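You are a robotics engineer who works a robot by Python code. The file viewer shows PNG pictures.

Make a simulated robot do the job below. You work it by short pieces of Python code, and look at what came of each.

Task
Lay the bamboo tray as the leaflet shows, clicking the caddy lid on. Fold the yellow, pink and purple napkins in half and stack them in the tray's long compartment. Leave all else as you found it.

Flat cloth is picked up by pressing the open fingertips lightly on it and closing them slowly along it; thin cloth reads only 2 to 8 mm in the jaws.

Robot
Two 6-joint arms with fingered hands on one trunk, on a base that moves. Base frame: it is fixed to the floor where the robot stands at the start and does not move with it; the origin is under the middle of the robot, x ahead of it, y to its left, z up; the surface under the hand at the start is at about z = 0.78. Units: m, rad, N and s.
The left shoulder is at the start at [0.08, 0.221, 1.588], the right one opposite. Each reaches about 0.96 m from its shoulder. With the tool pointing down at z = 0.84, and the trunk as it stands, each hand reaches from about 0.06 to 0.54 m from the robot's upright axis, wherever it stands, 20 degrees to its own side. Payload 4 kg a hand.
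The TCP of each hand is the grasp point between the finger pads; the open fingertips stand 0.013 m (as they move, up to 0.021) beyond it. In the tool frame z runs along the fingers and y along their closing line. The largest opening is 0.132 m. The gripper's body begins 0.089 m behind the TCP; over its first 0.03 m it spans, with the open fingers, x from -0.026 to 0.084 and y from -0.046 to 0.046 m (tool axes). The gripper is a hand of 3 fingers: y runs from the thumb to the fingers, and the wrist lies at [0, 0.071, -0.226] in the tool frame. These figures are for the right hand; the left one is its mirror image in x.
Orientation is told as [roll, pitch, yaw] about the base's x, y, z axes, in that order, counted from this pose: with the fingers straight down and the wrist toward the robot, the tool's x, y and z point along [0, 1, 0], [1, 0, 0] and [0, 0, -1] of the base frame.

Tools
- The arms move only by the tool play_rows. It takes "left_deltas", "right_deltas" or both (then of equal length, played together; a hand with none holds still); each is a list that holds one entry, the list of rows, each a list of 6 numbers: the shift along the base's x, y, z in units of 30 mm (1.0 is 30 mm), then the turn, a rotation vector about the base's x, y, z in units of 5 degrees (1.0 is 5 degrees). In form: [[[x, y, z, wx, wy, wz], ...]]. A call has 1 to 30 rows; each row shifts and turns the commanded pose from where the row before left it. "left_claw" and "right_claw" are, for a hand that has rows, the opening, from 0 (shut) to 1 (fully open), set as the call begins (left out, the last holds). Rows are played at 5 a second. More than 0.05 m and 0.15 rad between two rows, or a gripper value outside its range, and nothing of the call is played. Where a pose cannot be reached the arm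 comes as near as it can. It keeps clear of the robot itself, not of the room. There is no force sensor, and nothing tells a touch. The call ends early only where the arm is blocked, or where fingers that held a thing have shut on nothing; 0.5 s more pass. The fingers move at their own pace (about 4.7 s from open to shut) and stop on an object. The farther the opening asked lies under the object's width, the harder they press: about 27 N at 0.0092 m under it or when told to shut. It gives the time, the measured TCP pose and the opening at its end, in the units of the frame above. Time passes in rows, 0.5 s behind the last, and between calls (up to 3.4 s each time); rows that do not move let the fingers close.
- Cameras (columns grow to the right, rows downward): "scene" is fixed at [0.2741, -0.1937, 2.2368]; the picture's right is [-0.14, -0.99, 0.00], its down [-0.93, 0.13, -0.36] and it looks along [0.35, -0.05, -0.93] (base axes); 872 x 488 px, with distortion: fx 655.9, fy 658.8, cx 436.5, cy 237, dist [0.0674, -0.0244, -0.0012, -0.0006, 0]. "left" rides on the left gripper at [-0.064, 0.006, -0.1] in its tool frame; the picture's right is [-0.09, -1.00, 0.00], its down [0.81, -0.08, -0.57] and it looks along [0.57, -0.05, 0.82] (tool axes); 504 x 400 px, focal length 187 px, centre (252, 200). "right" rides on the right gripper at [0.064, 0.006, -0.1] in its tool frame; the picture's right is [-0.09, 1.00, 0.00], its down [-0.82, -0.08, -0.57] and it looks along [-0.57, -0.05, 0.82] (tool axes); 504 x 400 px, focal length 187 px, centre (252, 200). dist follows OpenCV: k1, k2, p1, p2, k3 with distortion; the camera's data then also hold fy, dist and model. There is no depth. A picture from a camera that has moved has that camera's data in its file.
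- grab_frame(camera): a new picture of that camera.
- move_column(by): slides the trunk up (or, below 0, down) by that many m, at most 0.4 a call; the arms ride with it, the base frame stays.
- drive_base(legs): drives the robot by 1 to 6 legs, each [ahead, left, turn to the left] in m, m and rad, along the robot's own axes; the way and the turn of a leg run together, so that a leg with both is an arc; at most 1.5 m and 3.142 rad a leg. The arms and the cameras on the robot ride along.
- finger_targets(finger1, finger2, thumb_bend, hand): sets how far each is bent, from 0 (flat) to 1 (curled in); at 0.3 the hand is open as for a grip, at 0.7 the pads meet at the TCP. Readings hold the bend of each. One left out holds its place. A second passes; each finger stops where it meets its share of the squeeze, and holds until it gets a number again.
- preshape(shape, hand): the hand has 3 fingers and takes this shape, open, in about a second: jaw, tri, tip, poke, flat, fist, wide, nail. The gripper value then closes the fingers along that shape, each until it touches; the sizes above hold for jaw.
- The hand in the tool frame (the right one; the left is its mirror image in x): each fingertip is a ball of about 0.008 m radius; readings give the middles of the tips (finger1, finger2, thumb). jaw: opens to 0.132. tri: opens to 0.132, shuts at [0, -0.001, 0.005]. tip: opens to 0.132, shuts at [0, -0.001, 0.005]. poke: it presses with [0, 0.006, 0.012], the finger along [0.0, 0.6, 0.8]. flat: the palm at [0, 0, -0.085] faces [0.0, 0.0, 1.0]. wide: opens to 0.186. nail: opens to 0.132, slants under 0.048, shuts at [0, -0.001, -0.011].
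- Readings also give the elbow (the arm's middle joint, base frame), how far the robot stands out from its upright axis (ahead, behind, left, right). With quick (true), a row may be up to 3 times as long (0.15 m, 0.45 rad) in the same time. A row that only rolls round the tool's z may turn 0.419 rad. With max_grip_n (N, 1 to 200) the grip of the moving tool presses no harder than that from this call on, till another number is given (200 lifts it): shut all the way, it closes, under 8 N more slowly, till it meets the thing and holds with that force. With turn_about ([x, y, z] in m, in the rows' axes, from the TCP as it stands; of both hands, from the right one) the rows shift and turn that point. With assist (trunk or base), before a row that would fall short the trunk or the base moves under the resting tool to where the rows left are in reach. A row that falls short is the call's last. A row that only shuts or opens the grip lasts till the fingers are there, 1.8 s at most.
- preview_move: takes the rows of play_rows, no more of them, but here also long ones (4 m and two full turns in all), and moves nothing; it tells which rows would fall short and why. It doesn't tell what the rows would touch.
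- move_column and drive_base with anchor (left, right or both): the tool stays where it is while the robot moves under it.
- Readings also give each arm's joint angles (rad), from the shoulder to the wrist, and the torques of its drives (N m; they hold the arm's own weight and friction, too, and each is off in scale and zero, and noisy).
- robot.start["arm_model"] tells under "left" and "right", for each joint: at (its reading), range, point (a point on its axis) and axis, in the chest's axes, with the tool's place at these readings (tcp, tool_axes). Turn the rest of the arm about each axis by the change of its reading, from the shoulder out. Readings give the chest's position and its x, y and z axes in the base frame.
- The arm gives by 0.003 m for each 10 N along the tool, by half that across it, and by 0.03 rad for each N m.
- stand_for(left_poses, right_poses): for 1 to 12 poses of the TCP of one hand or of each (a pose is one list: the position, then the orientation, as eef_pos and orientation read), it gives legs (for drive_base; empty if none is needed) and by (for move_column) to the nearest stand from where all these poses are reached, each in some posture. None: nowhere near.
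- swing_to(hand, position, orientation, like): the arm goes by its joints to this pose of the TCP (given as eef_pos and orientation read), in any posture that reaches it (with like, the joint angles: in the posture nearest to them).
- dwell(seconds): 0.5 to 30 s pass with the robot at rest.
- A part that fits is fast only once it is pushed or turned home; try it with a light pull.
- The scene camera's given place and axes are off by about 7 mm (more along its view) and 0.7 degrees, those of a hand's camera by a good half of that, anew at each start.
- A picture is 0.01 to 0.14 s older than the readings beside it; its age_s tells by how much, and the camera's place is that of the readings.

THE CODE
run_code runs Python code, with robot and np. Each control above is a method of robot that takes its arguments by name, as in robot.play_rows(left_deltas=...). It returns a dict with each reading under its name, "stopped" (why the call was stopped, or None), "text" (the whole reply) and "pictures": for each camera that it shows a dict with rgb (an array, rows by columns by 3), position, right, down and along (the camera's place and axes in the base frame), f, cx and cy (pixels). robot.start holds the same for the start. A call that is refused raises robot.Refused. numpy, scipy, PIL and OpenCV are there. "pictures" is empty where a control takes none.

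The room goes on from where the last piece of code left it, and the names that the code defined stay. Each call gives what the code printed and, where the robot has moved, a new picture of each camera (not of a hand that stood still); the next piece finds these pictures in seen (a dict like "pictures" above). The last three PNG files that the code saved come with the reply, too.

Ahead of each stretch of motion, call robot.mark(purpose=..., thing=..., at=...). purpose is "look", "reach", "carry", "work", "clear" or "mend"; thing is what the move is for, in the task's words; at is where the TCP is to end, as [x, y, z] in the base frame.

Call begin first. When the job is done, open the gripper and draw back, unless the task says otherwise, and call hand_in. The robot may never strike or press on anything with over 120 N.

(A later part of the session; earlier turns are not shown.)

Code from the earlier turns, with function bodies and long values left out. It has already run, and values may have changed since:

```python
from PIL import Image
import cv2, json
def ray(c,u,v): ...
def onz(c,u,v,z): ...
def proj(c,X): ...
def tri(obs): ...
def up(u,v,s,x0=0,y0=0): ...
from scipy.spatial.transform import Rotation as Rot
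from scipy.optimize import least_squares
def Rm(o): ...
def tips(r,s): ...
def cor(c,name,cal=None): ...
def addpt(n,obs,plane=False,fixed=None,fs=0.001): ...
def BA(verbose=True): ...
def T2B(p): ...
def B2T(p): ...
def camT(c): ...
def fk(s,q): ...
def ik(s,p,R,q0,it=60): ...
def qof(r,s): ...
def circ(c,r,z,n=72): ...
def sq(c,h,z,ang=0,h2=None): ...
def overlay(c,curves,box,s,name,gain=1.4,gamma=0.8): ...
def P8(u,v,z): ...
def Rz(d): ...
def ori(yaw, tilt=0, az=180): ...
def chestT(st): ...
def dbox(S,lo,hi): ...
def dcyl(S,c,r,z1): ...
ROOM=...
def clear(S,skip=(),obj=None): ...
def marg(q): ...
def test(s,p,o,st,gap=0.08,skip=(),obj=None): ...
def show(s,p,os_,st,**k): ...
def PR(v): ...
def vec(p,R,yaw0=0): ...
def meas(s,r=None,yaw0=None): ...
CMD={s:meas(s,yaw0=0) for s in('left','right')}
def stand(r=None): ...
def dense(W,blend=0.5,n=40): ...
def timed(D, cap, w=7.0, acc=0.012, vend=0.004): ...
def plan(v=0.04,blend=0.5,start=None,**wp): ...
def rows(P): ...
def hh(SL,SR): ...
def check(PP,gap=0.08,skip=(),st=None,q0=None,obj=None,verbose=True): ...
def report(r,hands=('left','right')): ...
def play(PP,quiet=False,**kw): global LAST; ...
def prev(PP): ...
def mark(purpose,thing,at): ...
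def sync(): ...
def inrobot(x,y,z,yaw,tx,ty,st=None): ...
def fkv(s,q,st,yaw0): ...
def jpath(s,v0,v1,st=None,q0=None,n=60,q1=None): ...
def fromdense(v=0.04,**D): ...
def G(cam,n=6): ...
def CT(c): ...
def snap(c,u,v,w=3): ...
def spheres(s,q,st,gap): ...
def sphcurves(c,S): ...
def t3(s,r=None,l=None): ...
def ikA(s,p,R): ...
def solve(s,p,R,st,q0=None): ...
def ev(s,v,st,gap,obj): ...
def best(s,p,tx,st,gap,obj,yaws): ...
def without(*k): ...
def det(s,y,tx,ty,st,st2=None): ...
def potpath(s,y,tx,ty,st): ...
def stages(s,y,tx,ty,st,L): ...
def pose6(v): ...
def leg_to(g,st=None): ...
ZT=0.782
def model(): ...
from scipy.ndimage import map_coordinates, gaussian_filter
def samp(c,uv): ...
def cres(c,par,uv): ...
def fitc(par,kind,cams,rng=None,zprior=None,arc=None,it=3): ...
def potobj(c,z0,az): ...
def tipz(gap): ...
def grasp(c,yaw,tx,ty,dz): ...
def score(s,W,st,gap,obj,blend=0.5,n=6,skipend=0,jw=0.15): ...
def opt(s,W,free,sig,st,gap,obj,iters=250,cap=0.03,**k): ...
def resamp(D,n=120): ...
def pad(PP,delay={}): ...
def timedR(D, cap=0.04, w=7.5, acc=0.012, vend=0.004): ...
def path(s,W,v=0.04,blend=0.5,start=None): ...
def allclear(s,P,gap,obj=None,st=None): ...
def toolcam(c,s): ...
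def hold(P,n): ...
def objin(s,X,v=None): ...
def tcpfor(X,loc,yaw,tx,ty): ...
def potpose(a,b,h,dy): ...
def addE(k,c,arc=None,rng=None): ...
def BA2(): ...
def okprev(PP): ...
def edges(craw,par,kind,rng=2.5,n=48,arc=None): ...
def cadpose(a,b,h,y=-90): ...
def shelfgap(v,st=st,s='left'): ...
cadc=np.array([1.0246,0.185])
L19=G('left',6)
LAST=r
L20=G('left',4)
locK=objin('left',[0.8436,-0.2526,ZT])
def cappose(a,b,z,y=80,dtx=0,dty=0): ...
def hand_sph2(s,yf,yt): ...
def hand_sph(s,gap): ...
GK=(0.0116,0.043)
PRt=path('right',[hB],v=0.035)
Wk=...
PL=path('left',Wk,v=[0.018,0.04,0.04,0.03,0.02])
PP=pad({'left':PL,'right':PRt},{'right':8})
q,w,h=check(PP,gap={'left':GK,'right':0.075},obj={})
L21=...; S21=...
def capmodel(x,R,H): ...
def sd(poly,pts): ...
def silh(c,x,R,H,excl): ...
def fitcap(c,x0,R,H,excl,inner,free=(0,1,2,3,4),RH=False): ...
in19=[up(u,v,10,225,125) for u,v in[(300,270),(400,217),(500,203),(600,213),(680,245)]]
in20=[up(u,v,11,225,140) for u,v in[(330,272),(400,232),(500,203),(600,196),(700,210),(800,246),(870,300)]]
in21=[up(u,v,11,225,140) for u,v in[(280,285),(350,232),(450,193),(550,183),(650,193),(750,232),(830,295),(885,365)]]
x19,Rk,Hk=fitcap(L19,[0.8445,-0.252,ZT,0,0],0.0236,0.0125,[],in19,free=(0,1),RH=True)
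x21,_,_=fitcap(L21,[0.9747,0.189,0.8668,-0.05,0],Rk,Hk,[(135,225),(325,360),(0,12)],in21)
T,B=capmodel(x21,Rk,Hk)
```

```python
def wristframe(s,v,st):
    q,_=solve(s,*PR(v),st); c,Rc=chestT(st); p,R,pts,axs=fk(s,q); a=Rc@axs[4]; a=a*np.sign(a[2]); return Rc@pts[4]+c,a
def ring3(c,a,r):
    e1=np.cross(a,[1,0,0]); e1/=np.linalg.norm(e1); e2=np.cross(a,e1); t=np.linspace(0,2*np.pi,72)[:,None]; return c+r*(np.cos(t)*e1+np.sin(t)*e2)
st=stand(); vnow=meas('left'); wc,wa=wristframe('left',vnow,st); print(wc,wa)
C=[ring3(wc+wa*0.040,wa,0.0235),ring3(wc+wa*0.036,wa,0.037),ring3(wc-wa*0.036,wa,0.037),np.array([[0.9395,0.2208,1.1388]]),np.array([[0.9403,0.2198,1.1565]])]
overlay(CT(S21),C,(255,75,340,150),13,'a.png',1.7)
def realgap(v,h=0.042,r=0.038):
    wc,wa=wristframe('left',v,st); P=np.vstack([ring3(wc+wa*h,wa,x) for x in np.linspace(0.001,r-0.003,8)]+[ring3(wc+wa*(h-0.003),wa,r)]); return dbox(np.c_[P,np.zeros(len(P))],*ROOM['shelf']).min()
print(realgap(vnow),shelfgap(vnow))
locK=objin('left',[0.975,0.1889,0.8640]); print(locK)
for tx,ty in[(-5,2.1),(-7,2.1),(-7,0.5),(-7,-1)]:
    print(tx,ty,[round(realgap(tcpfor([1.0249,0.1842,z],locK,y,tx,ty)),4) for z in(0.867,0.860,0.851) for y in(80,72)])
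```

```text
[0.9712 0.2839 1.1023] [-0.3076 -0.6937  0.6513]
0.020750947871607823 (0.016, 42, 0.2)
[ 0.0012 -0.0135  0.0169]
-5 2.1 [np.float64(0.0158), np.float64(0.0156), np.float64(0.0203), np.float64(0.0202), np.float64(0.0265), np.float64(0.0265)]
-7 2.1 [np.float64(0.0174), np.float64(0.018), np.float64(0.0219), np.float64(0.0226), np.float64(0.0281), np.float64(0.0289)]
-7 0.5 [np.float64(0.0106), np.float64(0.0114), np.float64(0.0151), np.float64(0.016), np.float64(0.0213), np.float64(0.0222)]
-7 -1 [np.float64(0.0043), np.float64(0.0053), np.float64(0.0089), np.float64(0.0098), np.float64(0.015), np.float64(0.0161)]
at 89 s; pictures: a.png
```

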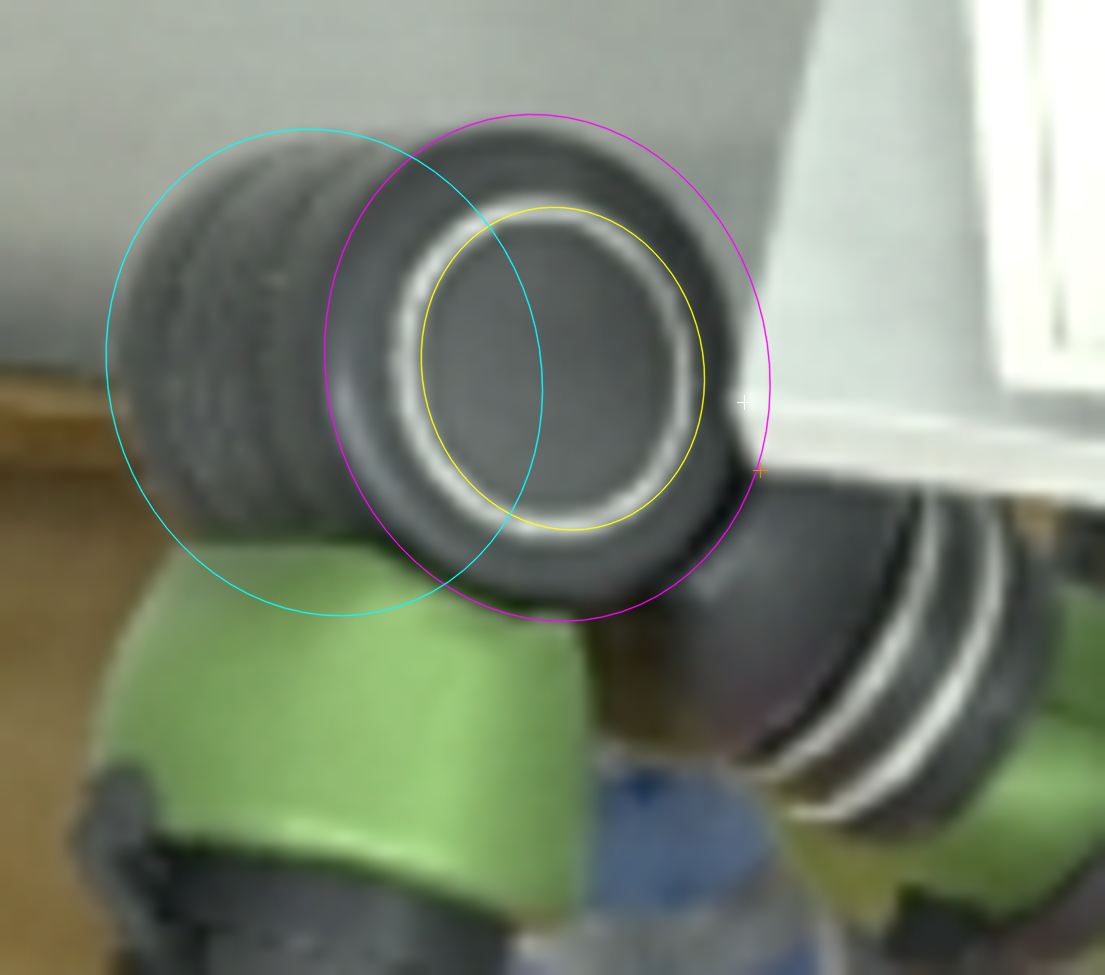

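```python
off=(meas('left')-CMD['left']); off[3:]=0
nkc=np.array([1.0248,0.1843])
def kp(a,b,z,tx,ty): return tcpfor([a,b,z],locK,80,tx,ty)-off
PL=path('left',[kp(0.985,0.188,0.8685,-5.5,1.8),kp(nkc[0],nkc[1],0.8675,-7,0)],v=[0.008,0.011]); print(min(realgap(v+off,0.036,0.036) for v in PL))
r=play({'left':PL}); print(r['left_fingertips'])
L22=G('left',8)
v=meas('left'); Xk=PR(v)[0]+PR(v)[1]@locK; print(Xk)
x22,_,_=fitcap(L22,[*Xk,-0.07,0],Rk,Hk,[(35,225),(325,360),(0,12)],in21,free=(0,1))
T,B=capmodel(np.r_[Xk,np.radians(-4.5),0],Rk,Hk)
overlay(CT(L22),[T,B,sq(nkc,0.0272,0.849),sq(nkc,0.0272,0.7915)],(205,110,345,240),8,'a.png',3.0)
```

```text
0.014543552782528783
left T [ 1.0257  0.1978  0.8849 80.1462 -7.2192  0.2298] d [-0.001  -0.0007 -0.0018  0.1462 -0.2192  0.2298] gap 0.0408 q [-0.11  0.36  1.54  0.72 -1.76  1.66]
t 90.3 stopped None stand [ 0.43   0.109 -0.025  1.375]
[[-0.0117, 0.0149, 0.0076], [0.0127, 0.0141, 0.007], [-0.0002, -0.0415, 0.0042]]
[1.0243 0.1843 0.8681]
[1.0242 0.1844 0.8681] [-4.0107  0.    ] 0.023145711358584682 0.015050721873810863 res 0.15
at 90 s; pictures: scene, left, a.png
```

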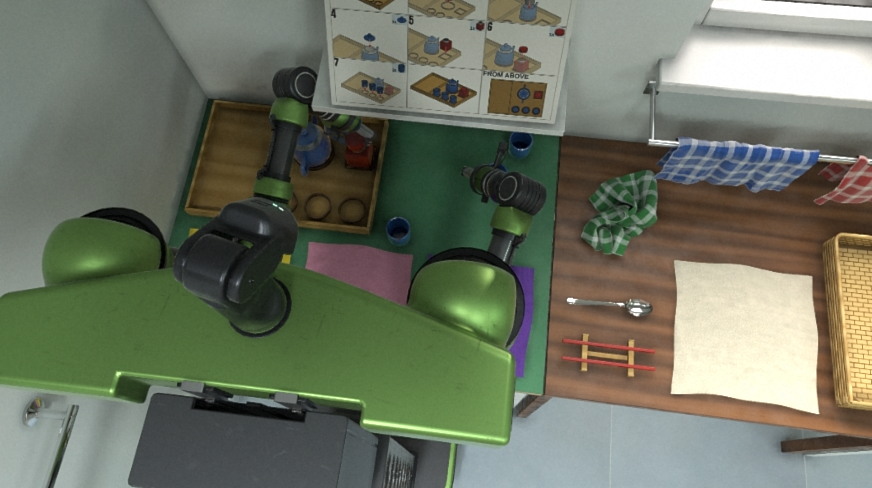

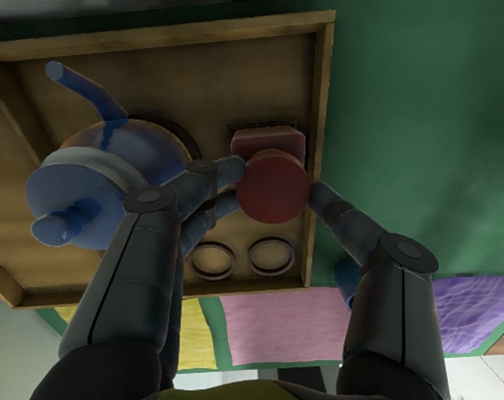

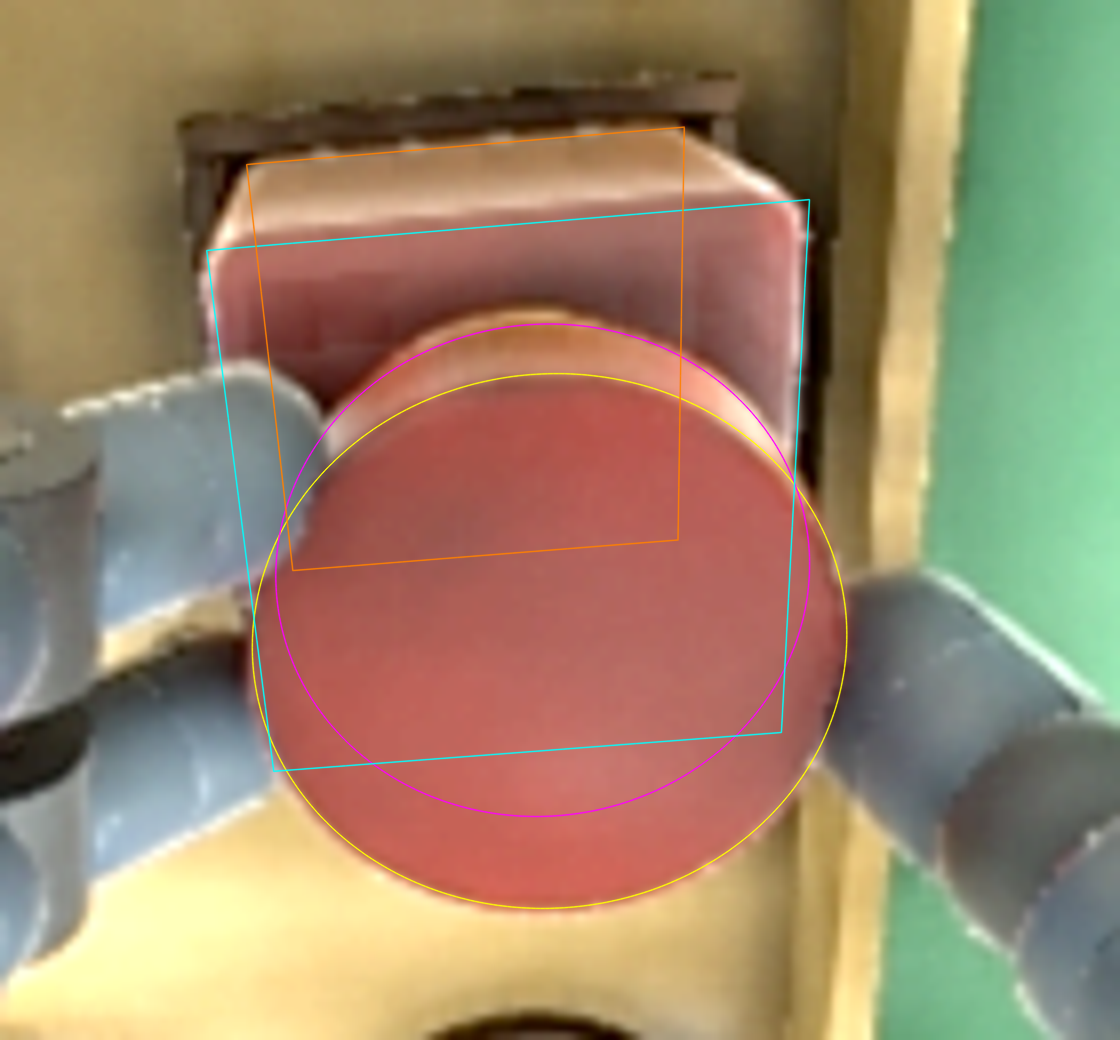

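```python
off=(meas('left')-CMD['left']); off[3:]=0
nkc=np.array([1.0246,0.1847]); tq0=np.array(LAST['left_joint torques'])
def kstate(tag):
    v=meas('left'); Xk=PR(v)[0]+PR(v)[1]@locK; print(tag,'lid bottom',Xk,'give',(v-CMD['left']-off).round(4),'\n  tips',LAST['left_fingertips'],'tq',np.array(LAST['left_joint torques'])-tq0); return Xk
mark('work','caddy lid',kp(*nkc,0.8505,-7,-1))
r=play({'left':path('left',[kp(*nkc,0.862,-7,-0.8),kp(*nkc,0.849,-7,-1)],v=0.0035)},quiet=True); Xk=kstate(r['stopped'])
L23=G('left',6)
T,B=capmodel(np.r_[Xk,np.radians(-3),0],Rk,Hk)
overlay(CT(L23),[T,B,sq(nkc,0.0272,0.849)],(205,110,345,240),8,'a.png',3.0)
```

```text
None lid bottom [1.0254 0.1848 0.8507] give [ 0.0007  0.0001  0.0017  0.0162 -0.2759  0.0808] 
  tips [[-0.0117, 0.0149, 0.0076], [0.0127, 0.0141, 0.007], [-0.0002, -0.0415, 0.0042]] tq [ 0.4  -1.63  0.11 -1.3  -0.18  0.25 -0.08]
at 92 s; pictures: scene, left, a.png
```

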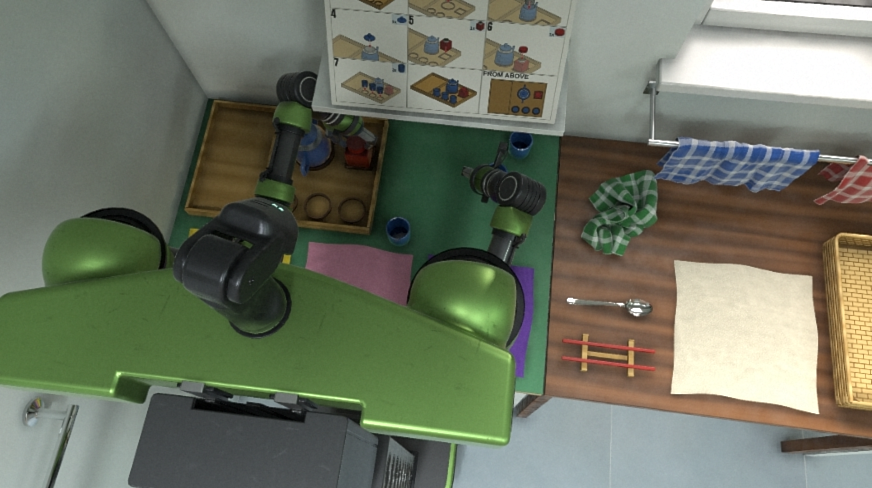

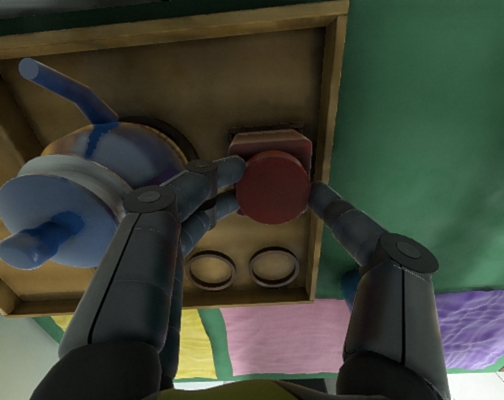

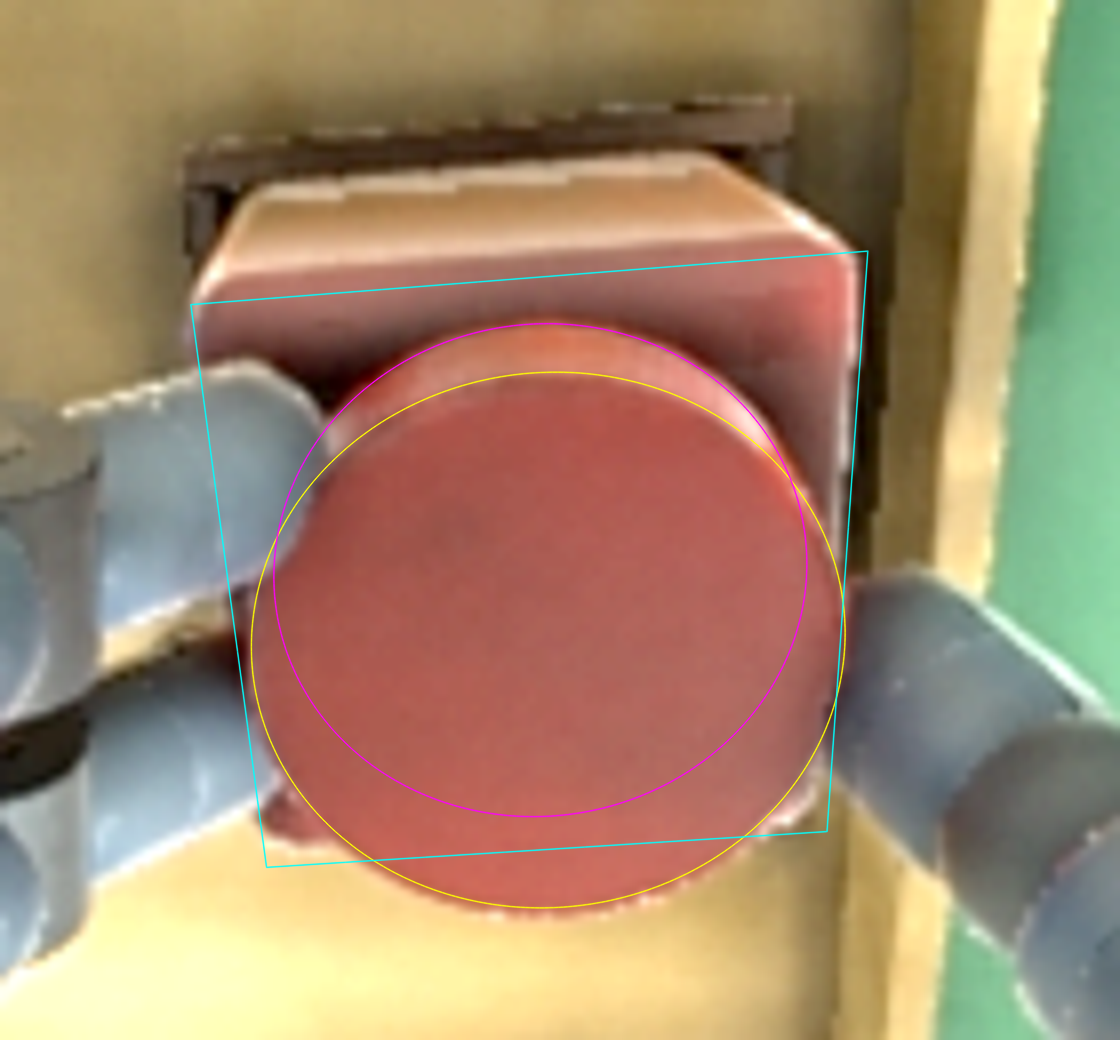

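```python
C=[sq(nkc,0.0272,0.849),sq(nkc,0.0272,0.7915),sq([1.024,0.1845],0.030,0.7965),sq([1.024,0.1845],0.034,0.7965)]
overlay(CT(L23),C,(215,110,325,230),9,'a.png',3.0)
overlay(CT(L22),C,(215,110,325,230),9,'b.png',3.0)
S23=G('scene',8); overlay(CT(S23),C+[circ(Xk,Rk,Xk[2]),circ(Xk,Rk,Xk[2]+Hk)],(335,125,390,185),14,'c.png',1.8)
```

```text
at 92 s; pictures: a.png, b.png, c.png
```

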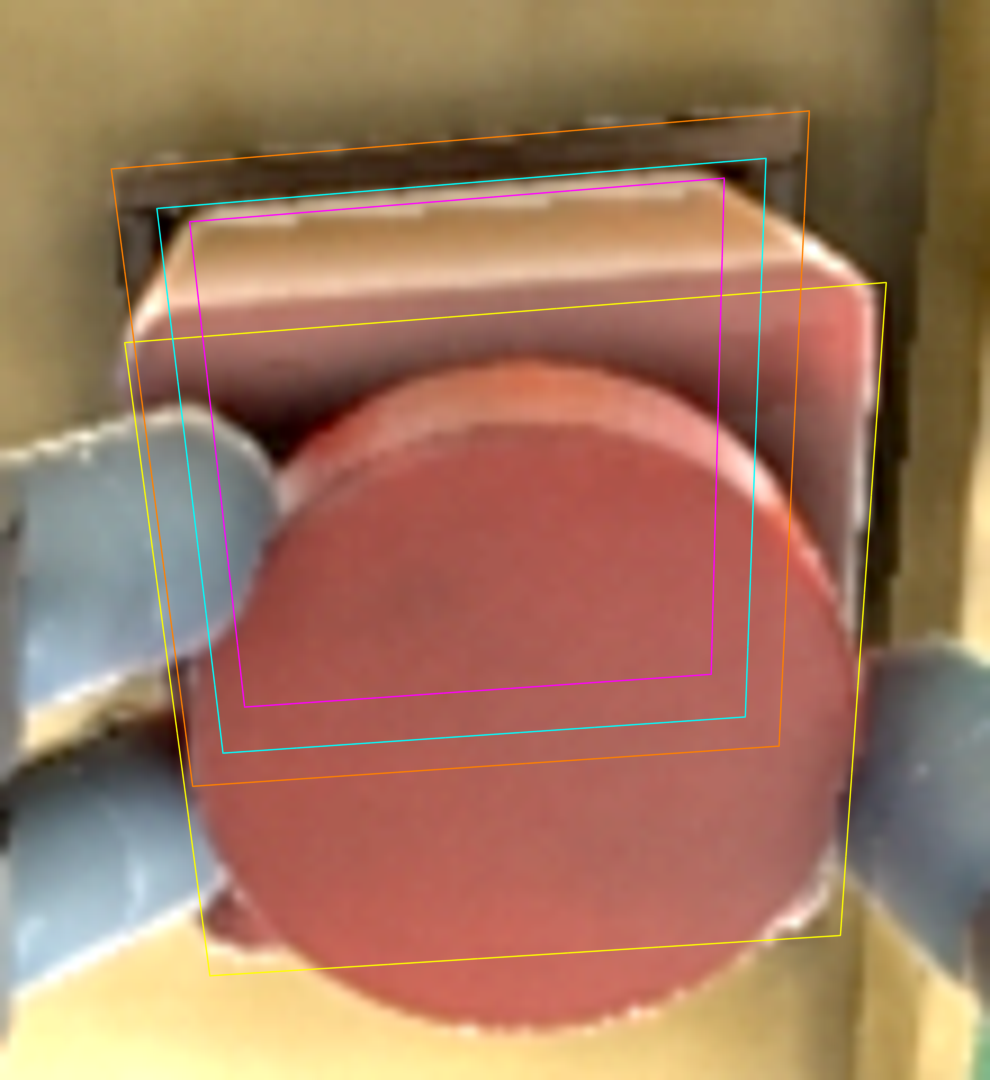

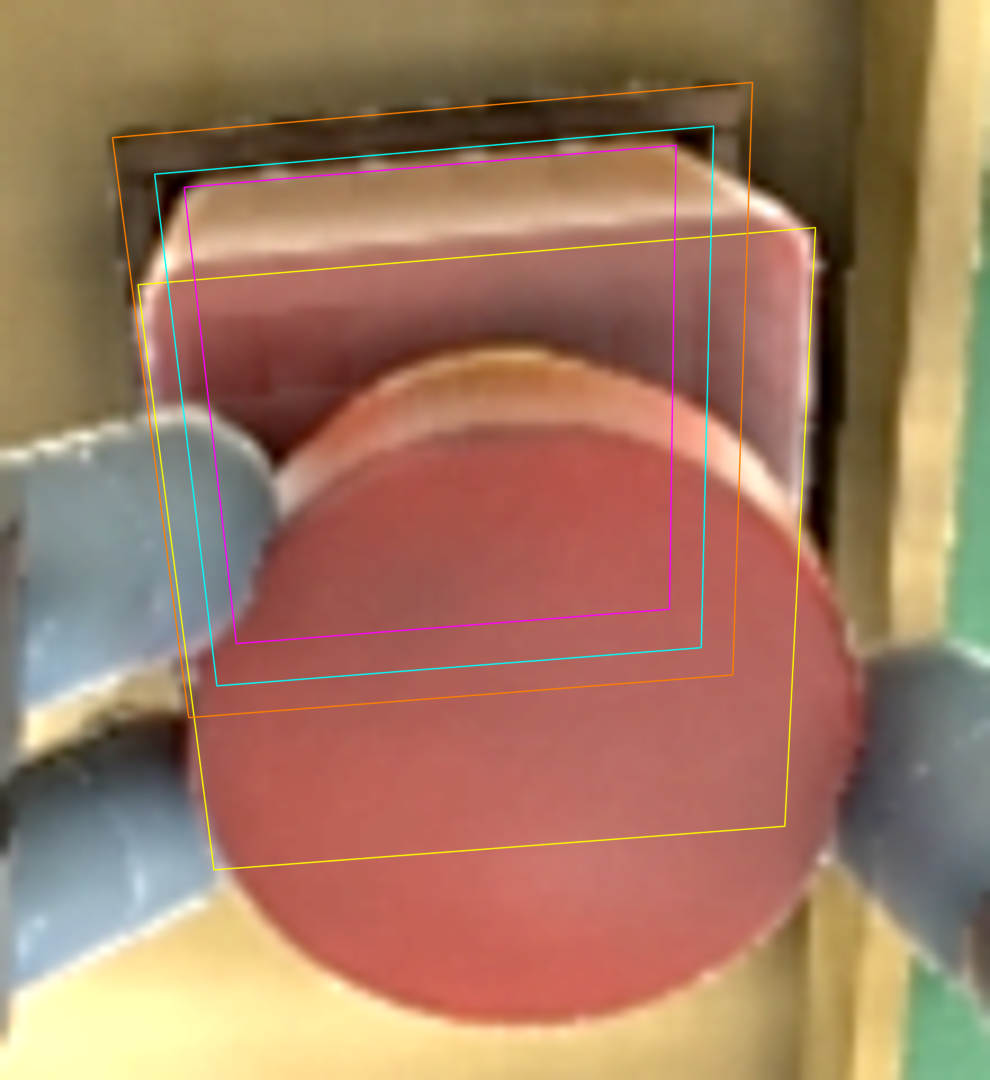

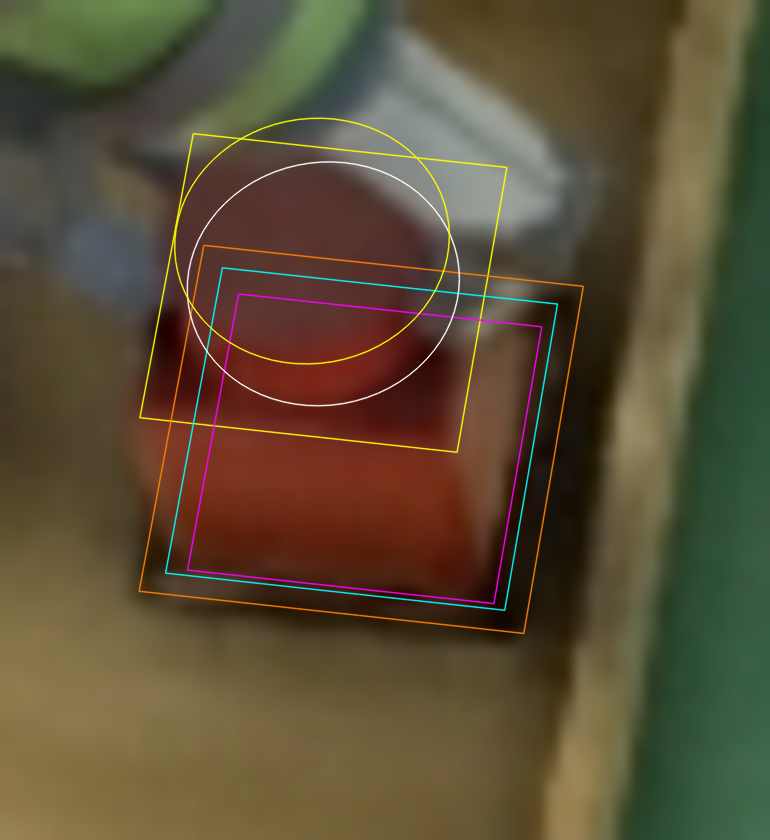

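```python
nkc=np.array([1.0250,0.1848])
r=play({'left':hold(path('left',[kp(*nkc,0.8415,-7,-1)],v=0.003),1)},quiet=True); Xk=kstate(r['stopped'])
L24=G('left',4)
if not r['stopped']:
    r=play({'left':hold(path('left',[kp(*nkc,0.835,-7,-1)],v=0.003),1)},quiet=True); Xk=kstate(r['stopped'])
L25=G('left',6)
A=[np.array(Image.fromarray(np.clip(255*(c['rgb'][110:240,205:345]/255.*3)**0.8,0,255).astype(np.uint8)).resize((560,520),Image.BICUBIC)) for c in(L23,L24,L25)]
Image.fromarray(np.hstack(A)).save('a.png')
```

```text
None lid bottom [1.0262 0.1873 0.8478] give [ 0.0011  0.0025  0.0064  0.1126 -0.2755 -0.2065] 
  tips [[-0.0124, 0.0089, 0.0047], [0.0122, 0.0104, 0.004], [0.0003, -0.0468, 0.0042]] tq [-3.06 -6.61 -0.15 -6.02  0.41  0.1   0.01]
None lid bottom [1.0263 0.1872 0.847 ] give [ 0.0012  0.0023  0.0121 -0.0106 -0.3898 -0.3215] 
  tips [[-0.0118, 0.0082, 0.0058], [0.0117, 0.0107, 0.003], [0.0003, -0.0468, 0.0042]] tq [ -2.65 -12.38   0.23 -12.25  -0.03   0.08  -0.01]
at 94 s; pictures: scene, left, a.png
```

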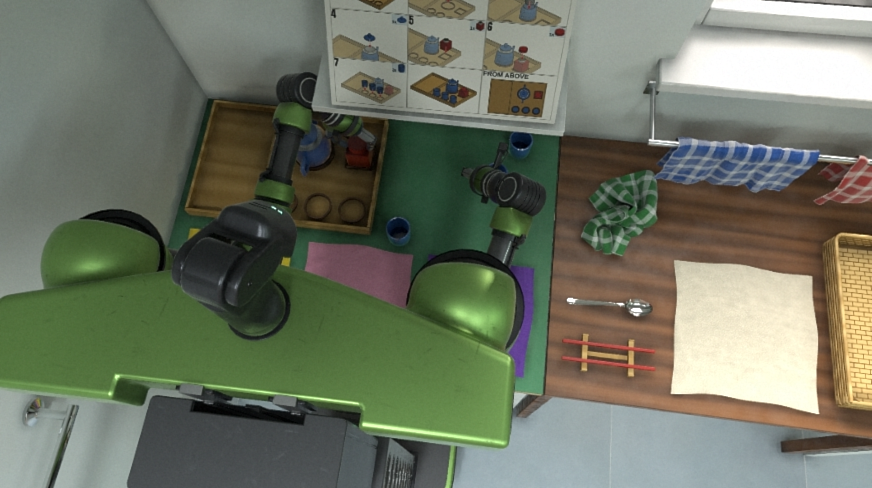

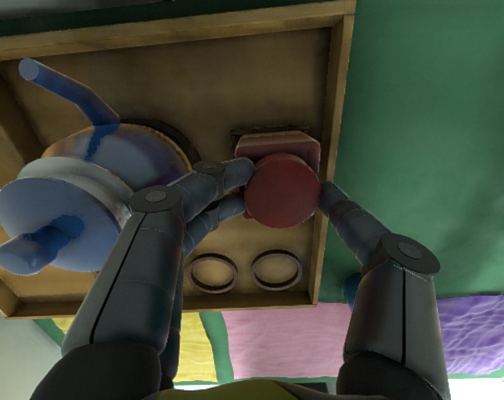

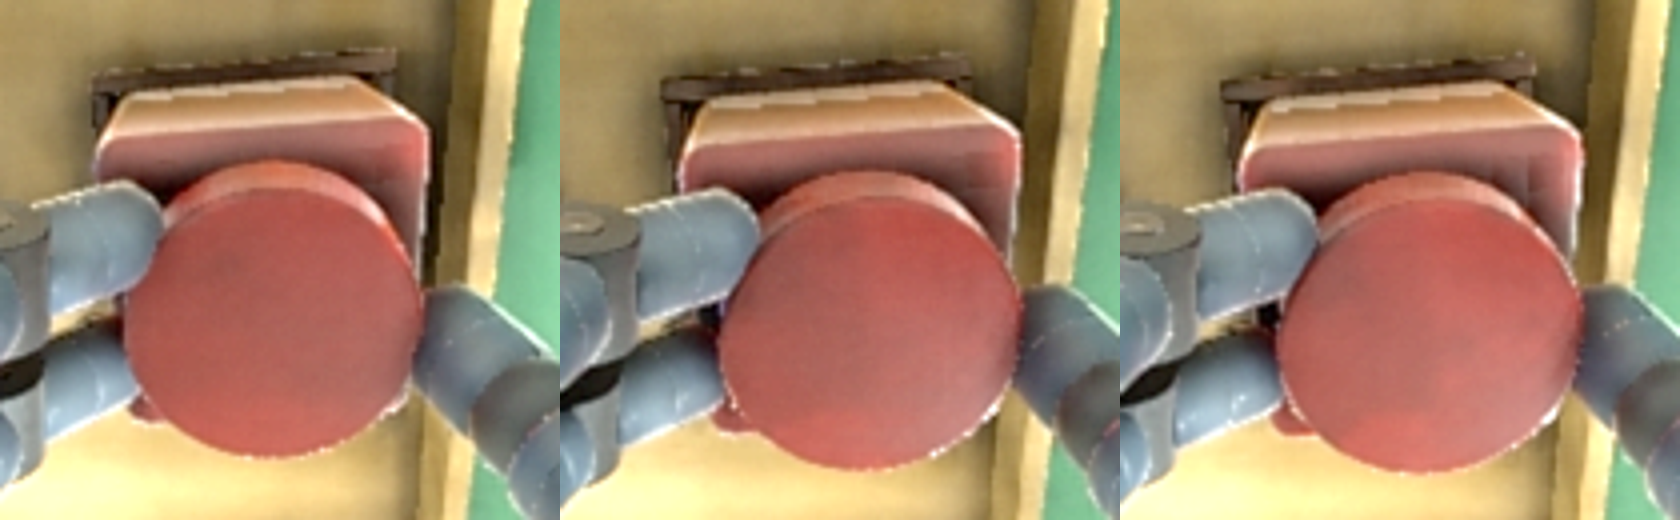

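```python
r=play({'left':path('left',[kp(*nkc,0.8555,-7,-1)],v=0.006)},quiet=True); Xk=kstate(r['stopped'])
L26=G('left',6);S26=G('scene',8)
A=[np.array(Image.fromarray(np.clip(255*(c['rgb'][110:240,205:345]/255.*3)**0.8,0,255).astype(np.uint8)).resize((700,650),Image.BICUBIC)) for c in(L23,L26)]
Image.fromarray(np.hstack(A)).save('a.png')
C=[sq(nkc,0.0272,0.849),sq(nkc,0.0272,0.7915),sq([1.024,0.1845],0.034,0.7965)]
overlay(CT(L26),C,(215,110,325,230),8,'b.png',3.0)
overlay(CT(S26),C,(335,125,390,185),14,'c.png',1.8)
```

```text
None lid bottom [1.0254 0.1851 0.8548] give [ 0.0003  0.0003 -0.0007  0.0167 -0.2187  0.0808] 
  tips [[-0.0118, 0.0082, 0.0058], [0.0121, 0.0107, 0.0058], [-0.0003, -0.0457, 0.0054]] tq [ 0.76 -0.29 -0.09  0.28  0.19  0.14 -0.03]
at 95 s; pictures: scene, left, a.png, b.png, c.png
```

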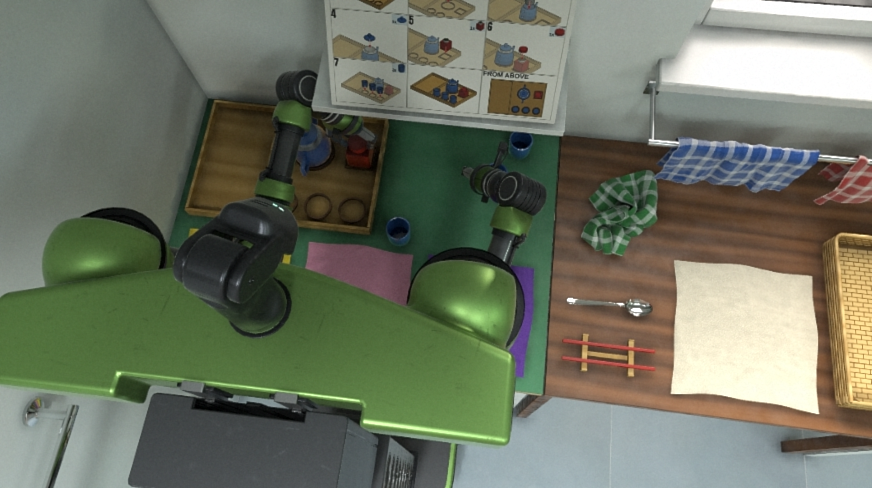

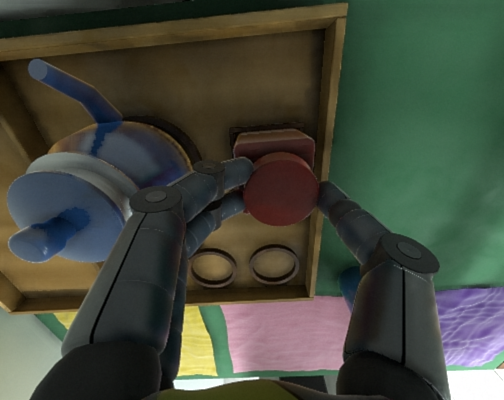

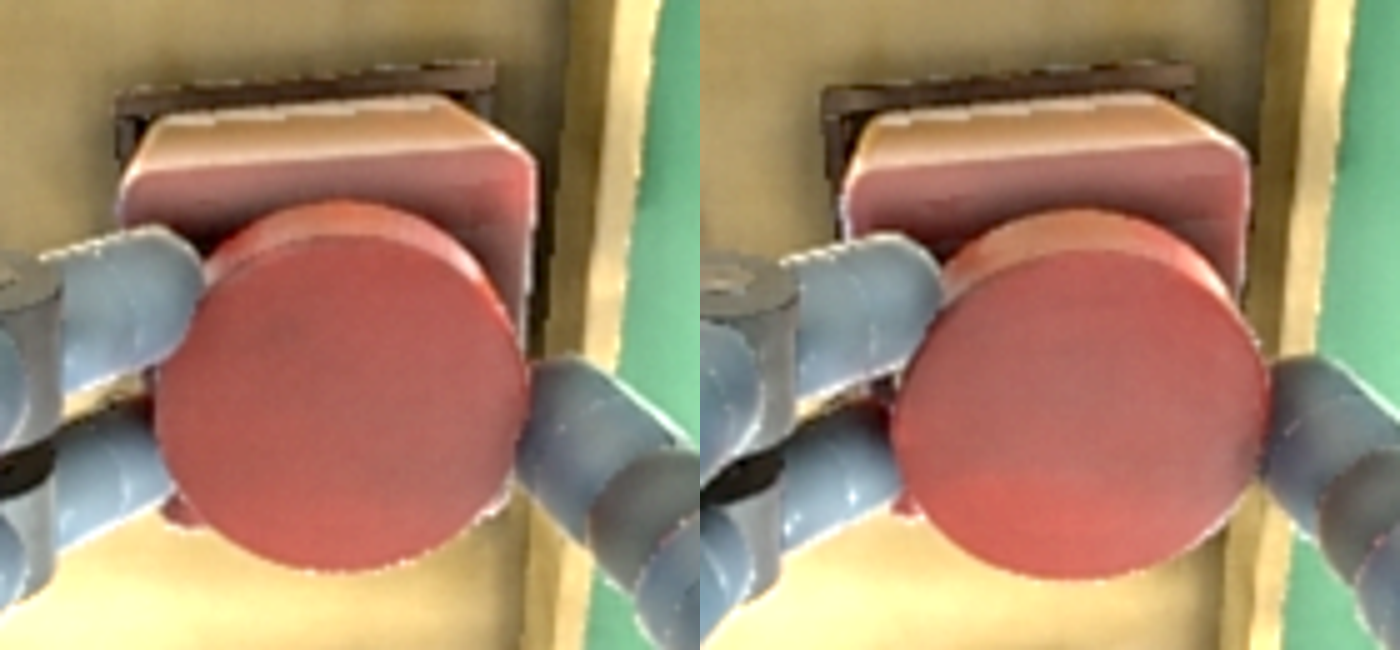

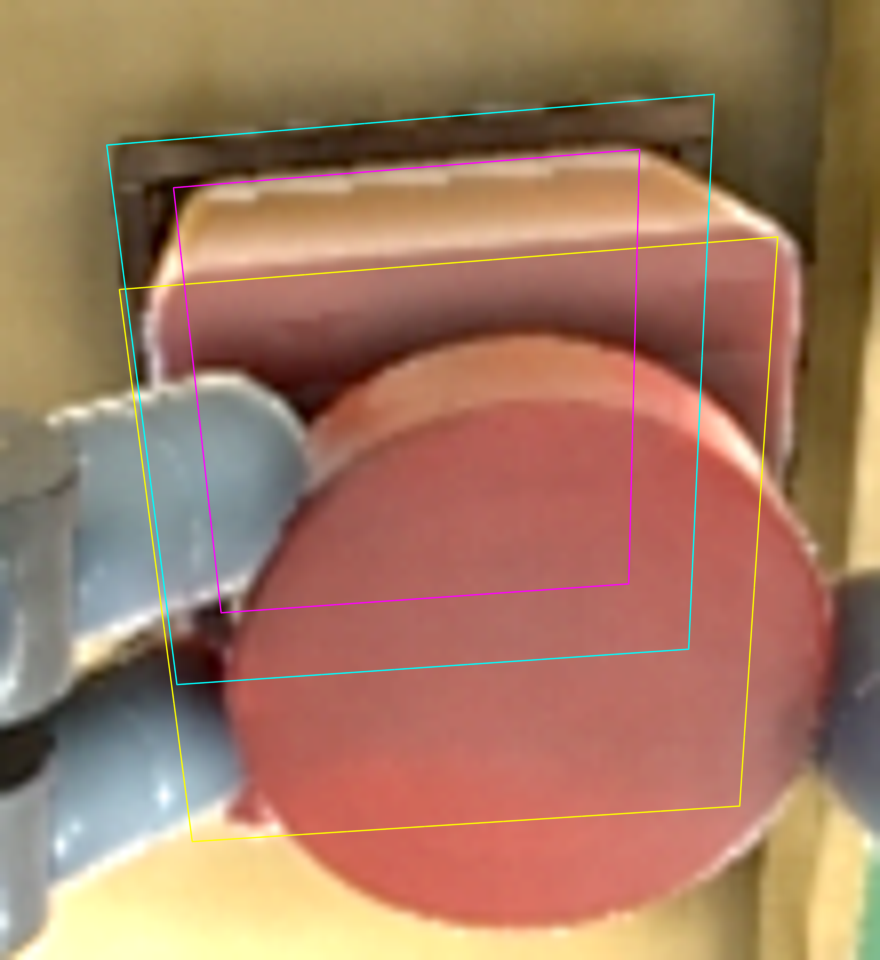

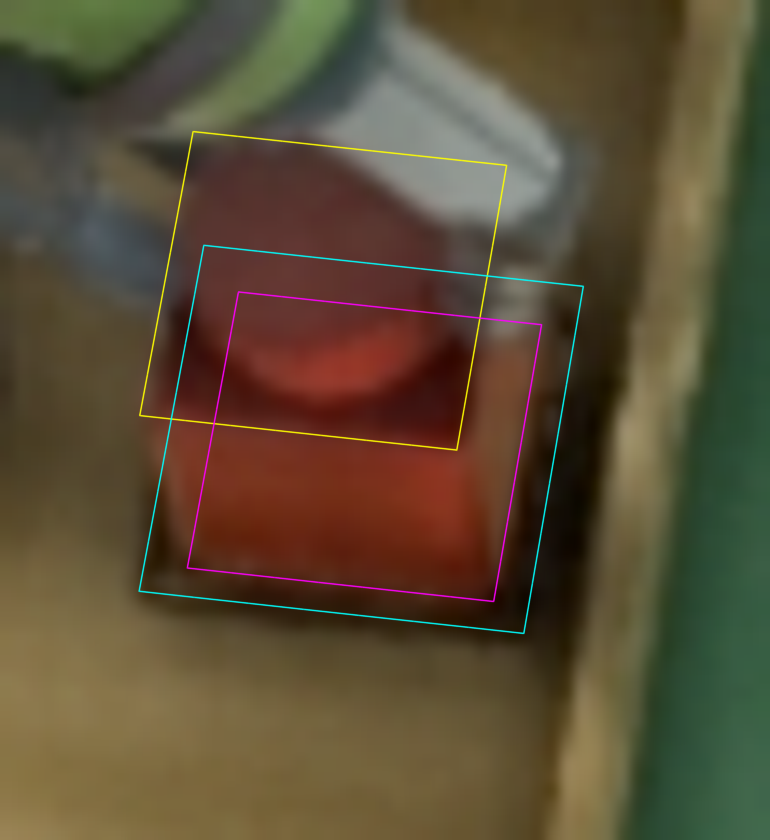

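```python
g=CMD['left']+[0,0.0025,0.0105,0,0,0.5]; print(realgap(g+off,0.036,0.036))
mark('mend','caddy lid',g)
r=play({'left':path('left',[g],v=0.005)}); print(r['left_fingertips'])
L27=G('left',8)
v=meas('left'); Xk=PR(v)[0]+PR(v)[1]@locK; print(Xk)
overlay(CT(L27),[],(225,140,335,235),10,'a.png',3.0)
C=[sq(nkc,0.0272,0.849),sq(nkc,0.0272,0.7915),sq([1.024,0.1845],0.034,0.7965)]
overlay(CT(L27),C,(215,110,325,230),9,'b.png',3.0)
```

```text
0.015682170081964406
left T [ 1.0268  0.2003  0.8831 80.049  -7.2764 -0.4022] d [-0.0006 -0.0009 -0.0018  0.049  -0.2764  0.0978] gap 0.042 q [-0.11  0.36  1.53  0.71 -1.76  1.65]
t 96.3 stopped None stand [ 0.43   0.109 -0.025  1.375]
[[-0.0118, 0.0082, 0.0058], [0.0121, 0.0107, 0.0058], [-0.0003, -0.0457, 0.0054]]
[1.0254 0.1869 0.8661]
at 96 s; pictures: scene, left, a.png, b.png
```

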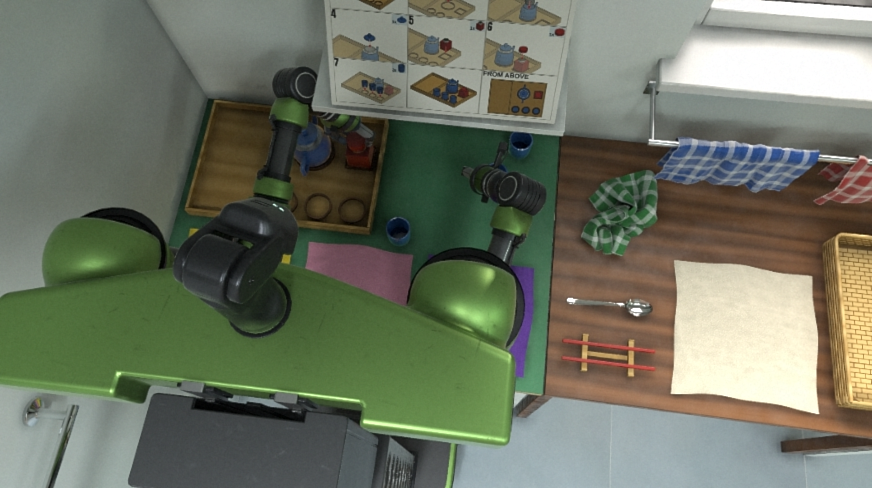

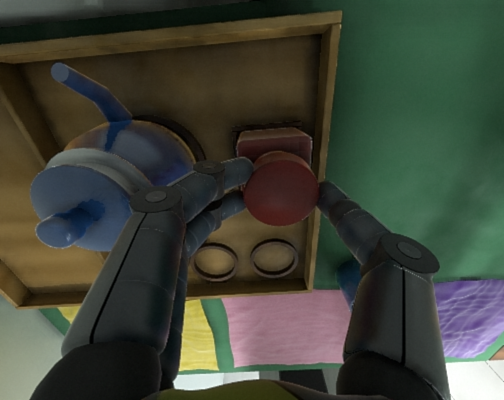

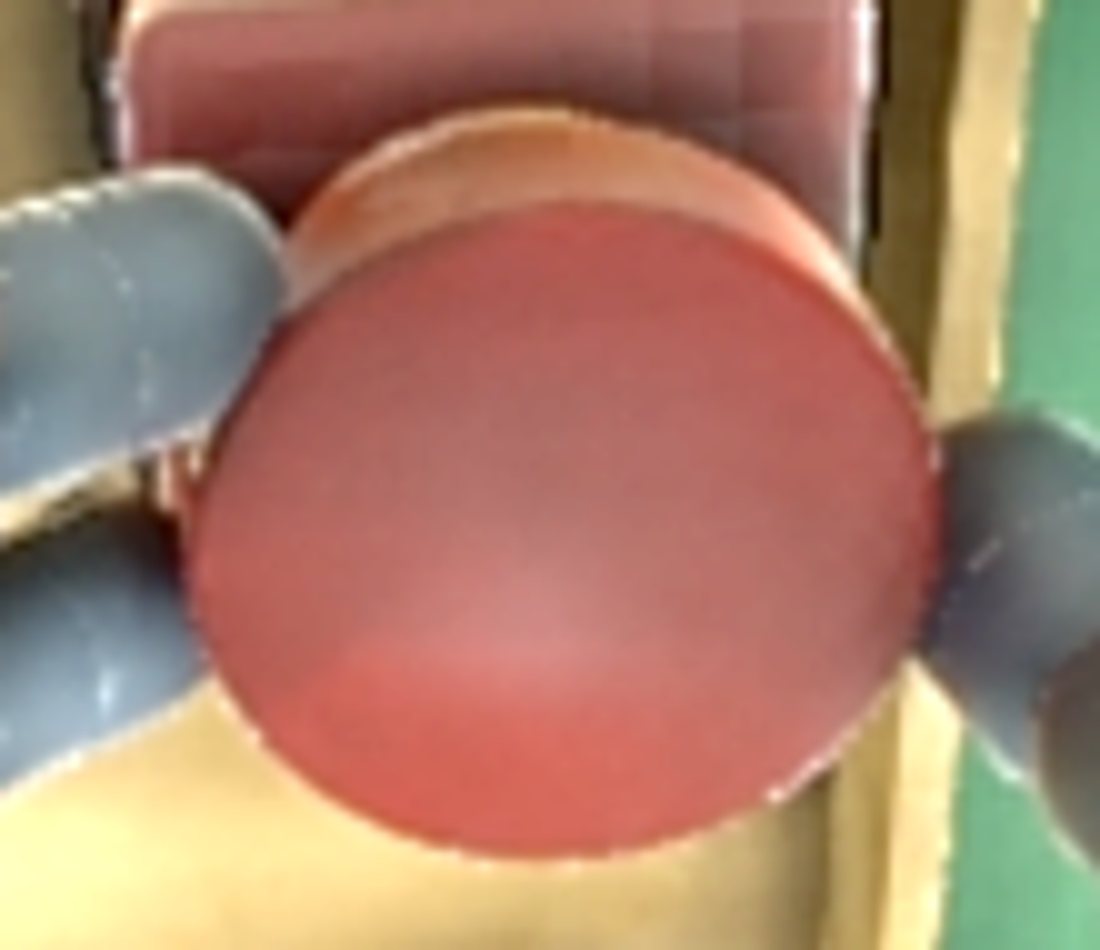

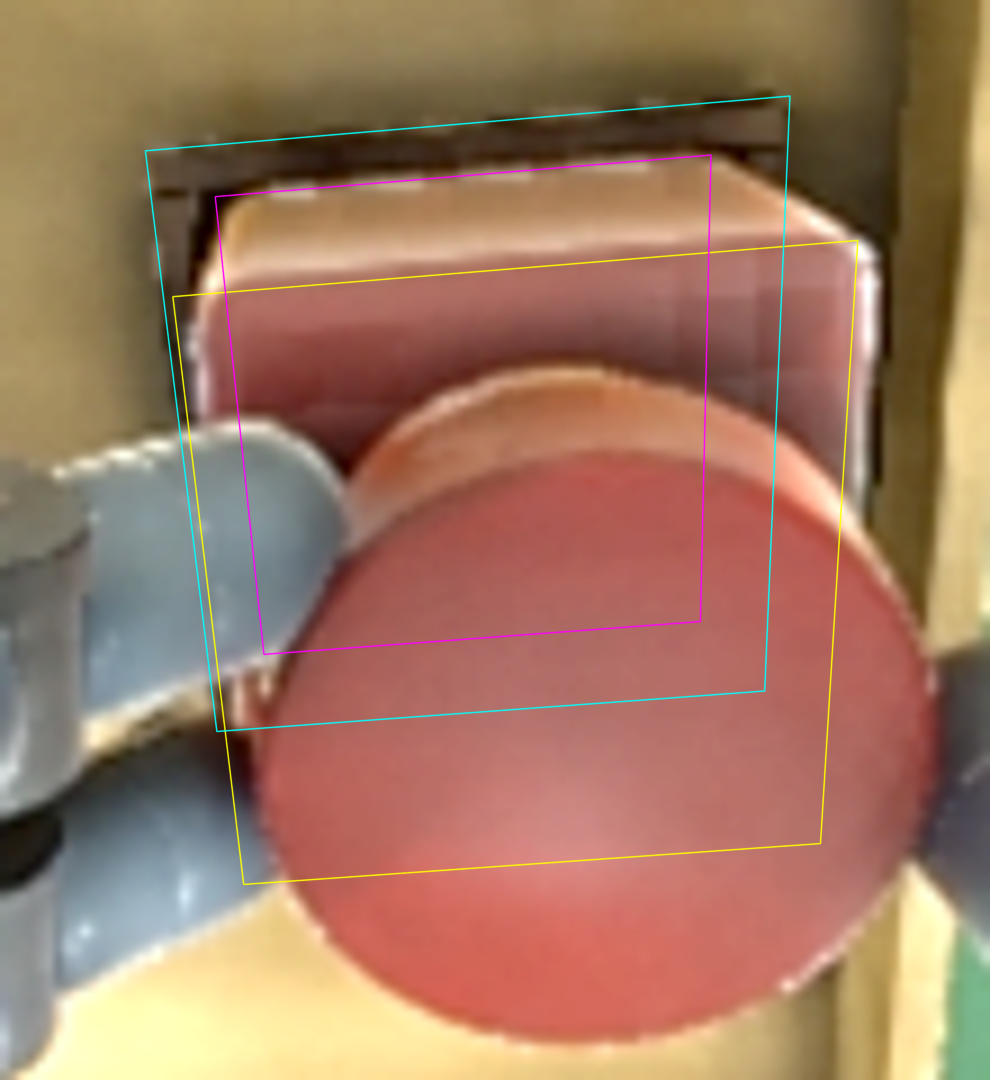

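```python
in27=[up(u,v,10,225,140) for u,v in[(330,290),(400,242),(500,207),(600,198),(700,213),(790,260),(860,325)]]
x27,_,_=fitcap(L27,[1.024,0.183,0.867,0,0],Rk,Hk,[(70,225),(325,360),(0,12)],in27)
locK=objin('left',x27[:3]); print(locK)
v=meas('left'); off=(v-CMD['left']); off[3:]=0
nkc=np.array([1.0245,0.1828])
# lid tilt (less the fit's bias of -2.5 deg about a): correct it with the wrist
ta,tb=np.degrees(x27[3])+2.5,np.degrees(x27[4]); print('tilt',ta,tb)
txn=-7-np.clip(tb,-3,3)*0.7; tyn=-0.5+np.clip(ta,-1,3)*0.7; print(txn,tyn)
```

```text
[1.0207 0.1822 0.8628] [-0.7636  4.6521] 0.023145711358584682 0.015050721873810863 res 0.16
[ 0.0054 -0.019   0.0196]
tilt 1.7363754040736419 4.65214458434418
-9.1 0.7154627828515492
at 96 s; pictures: none, as the robot has not moved
```

```python
x26,_,_=fitcap(L26,[1.024,0.181,0.856,0,0],Rk,Hk,[(130,225),(325,360),(0,12)],in27)
x25,_,_=fitcap(L25,[1.024,0.182,0.85,0,0],Rk,Hk,[(130,225),(325,360),(0,12)],[up(u,v,4,205,110) for u,v in[(240,215),(300,197),(350,203),(400,232)]])
x23,_,_=fitcap(L23,[1.025,0.185,0.85,0,0],Rk,Hk,[(130,240),(310,360),(0,12)],in21)
# same grip: carry the L26 fit over by way of the camera frames
c6,c7=CT(L26),CT(L27); M6=np.stack([c6[k] for k in('right','down','along')],1); M7=np.stack([c7[k] for k in('right','down','along')],1)
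X7=c7['position']+M7@(M6.T@(x26[:3]-c6['position'])); print(X7)
```

```text
[1.0275 0.1813 0.8612] [-6.5244 -5.76  ] 0.023145711358584682 0.015050721873810863 res 0.26
[1.0269 0.1831 0.8532] [-5.1952 -2.36  ] 0.023145711358584682 0.015050721873810863 res 0.42
[1.0281 0.1852 0.8556] [-2.9974 -4.4527] 0.023145711358584682 0.015050721873810863 res 0.24
[1.0276 0.1834 0.8726]
at 96 s; pictures: none, as the robot has not moved
```

```python
locK=np.array([0.0012,-0.0135,0.0169])
g=CMD['left']+[0,-0.0005,-0.0165,0,0,0]
r=play({'left':path('left',[g],v=0.004)},quiet=True); Xk=kstate(r['stopped'])
L28=G('left',6)
overlay(CT(L28),[sq(nkc,0.0272,0.849),sq(nkc,0.0272,0.7915)],(215,110,335,235),8,'b.png',3.0)
```

```text
None lid bottom [1.0256 0.1868 0.8499] give [ 0.0002  0.0004  0.0003  0.0492 -0.2192  0.0979] 
  tips [[-0.0118, 0.0082, 0.0058], [0.0121, 0.0107, 0.0058], [-0.0003, -0.0457, 0.0054]] tq [ 0.27 -0.63 -0.01 -0.14 -0.01  0.24 -0.08]
at 98 s; pictures: scene, left, b.png
```

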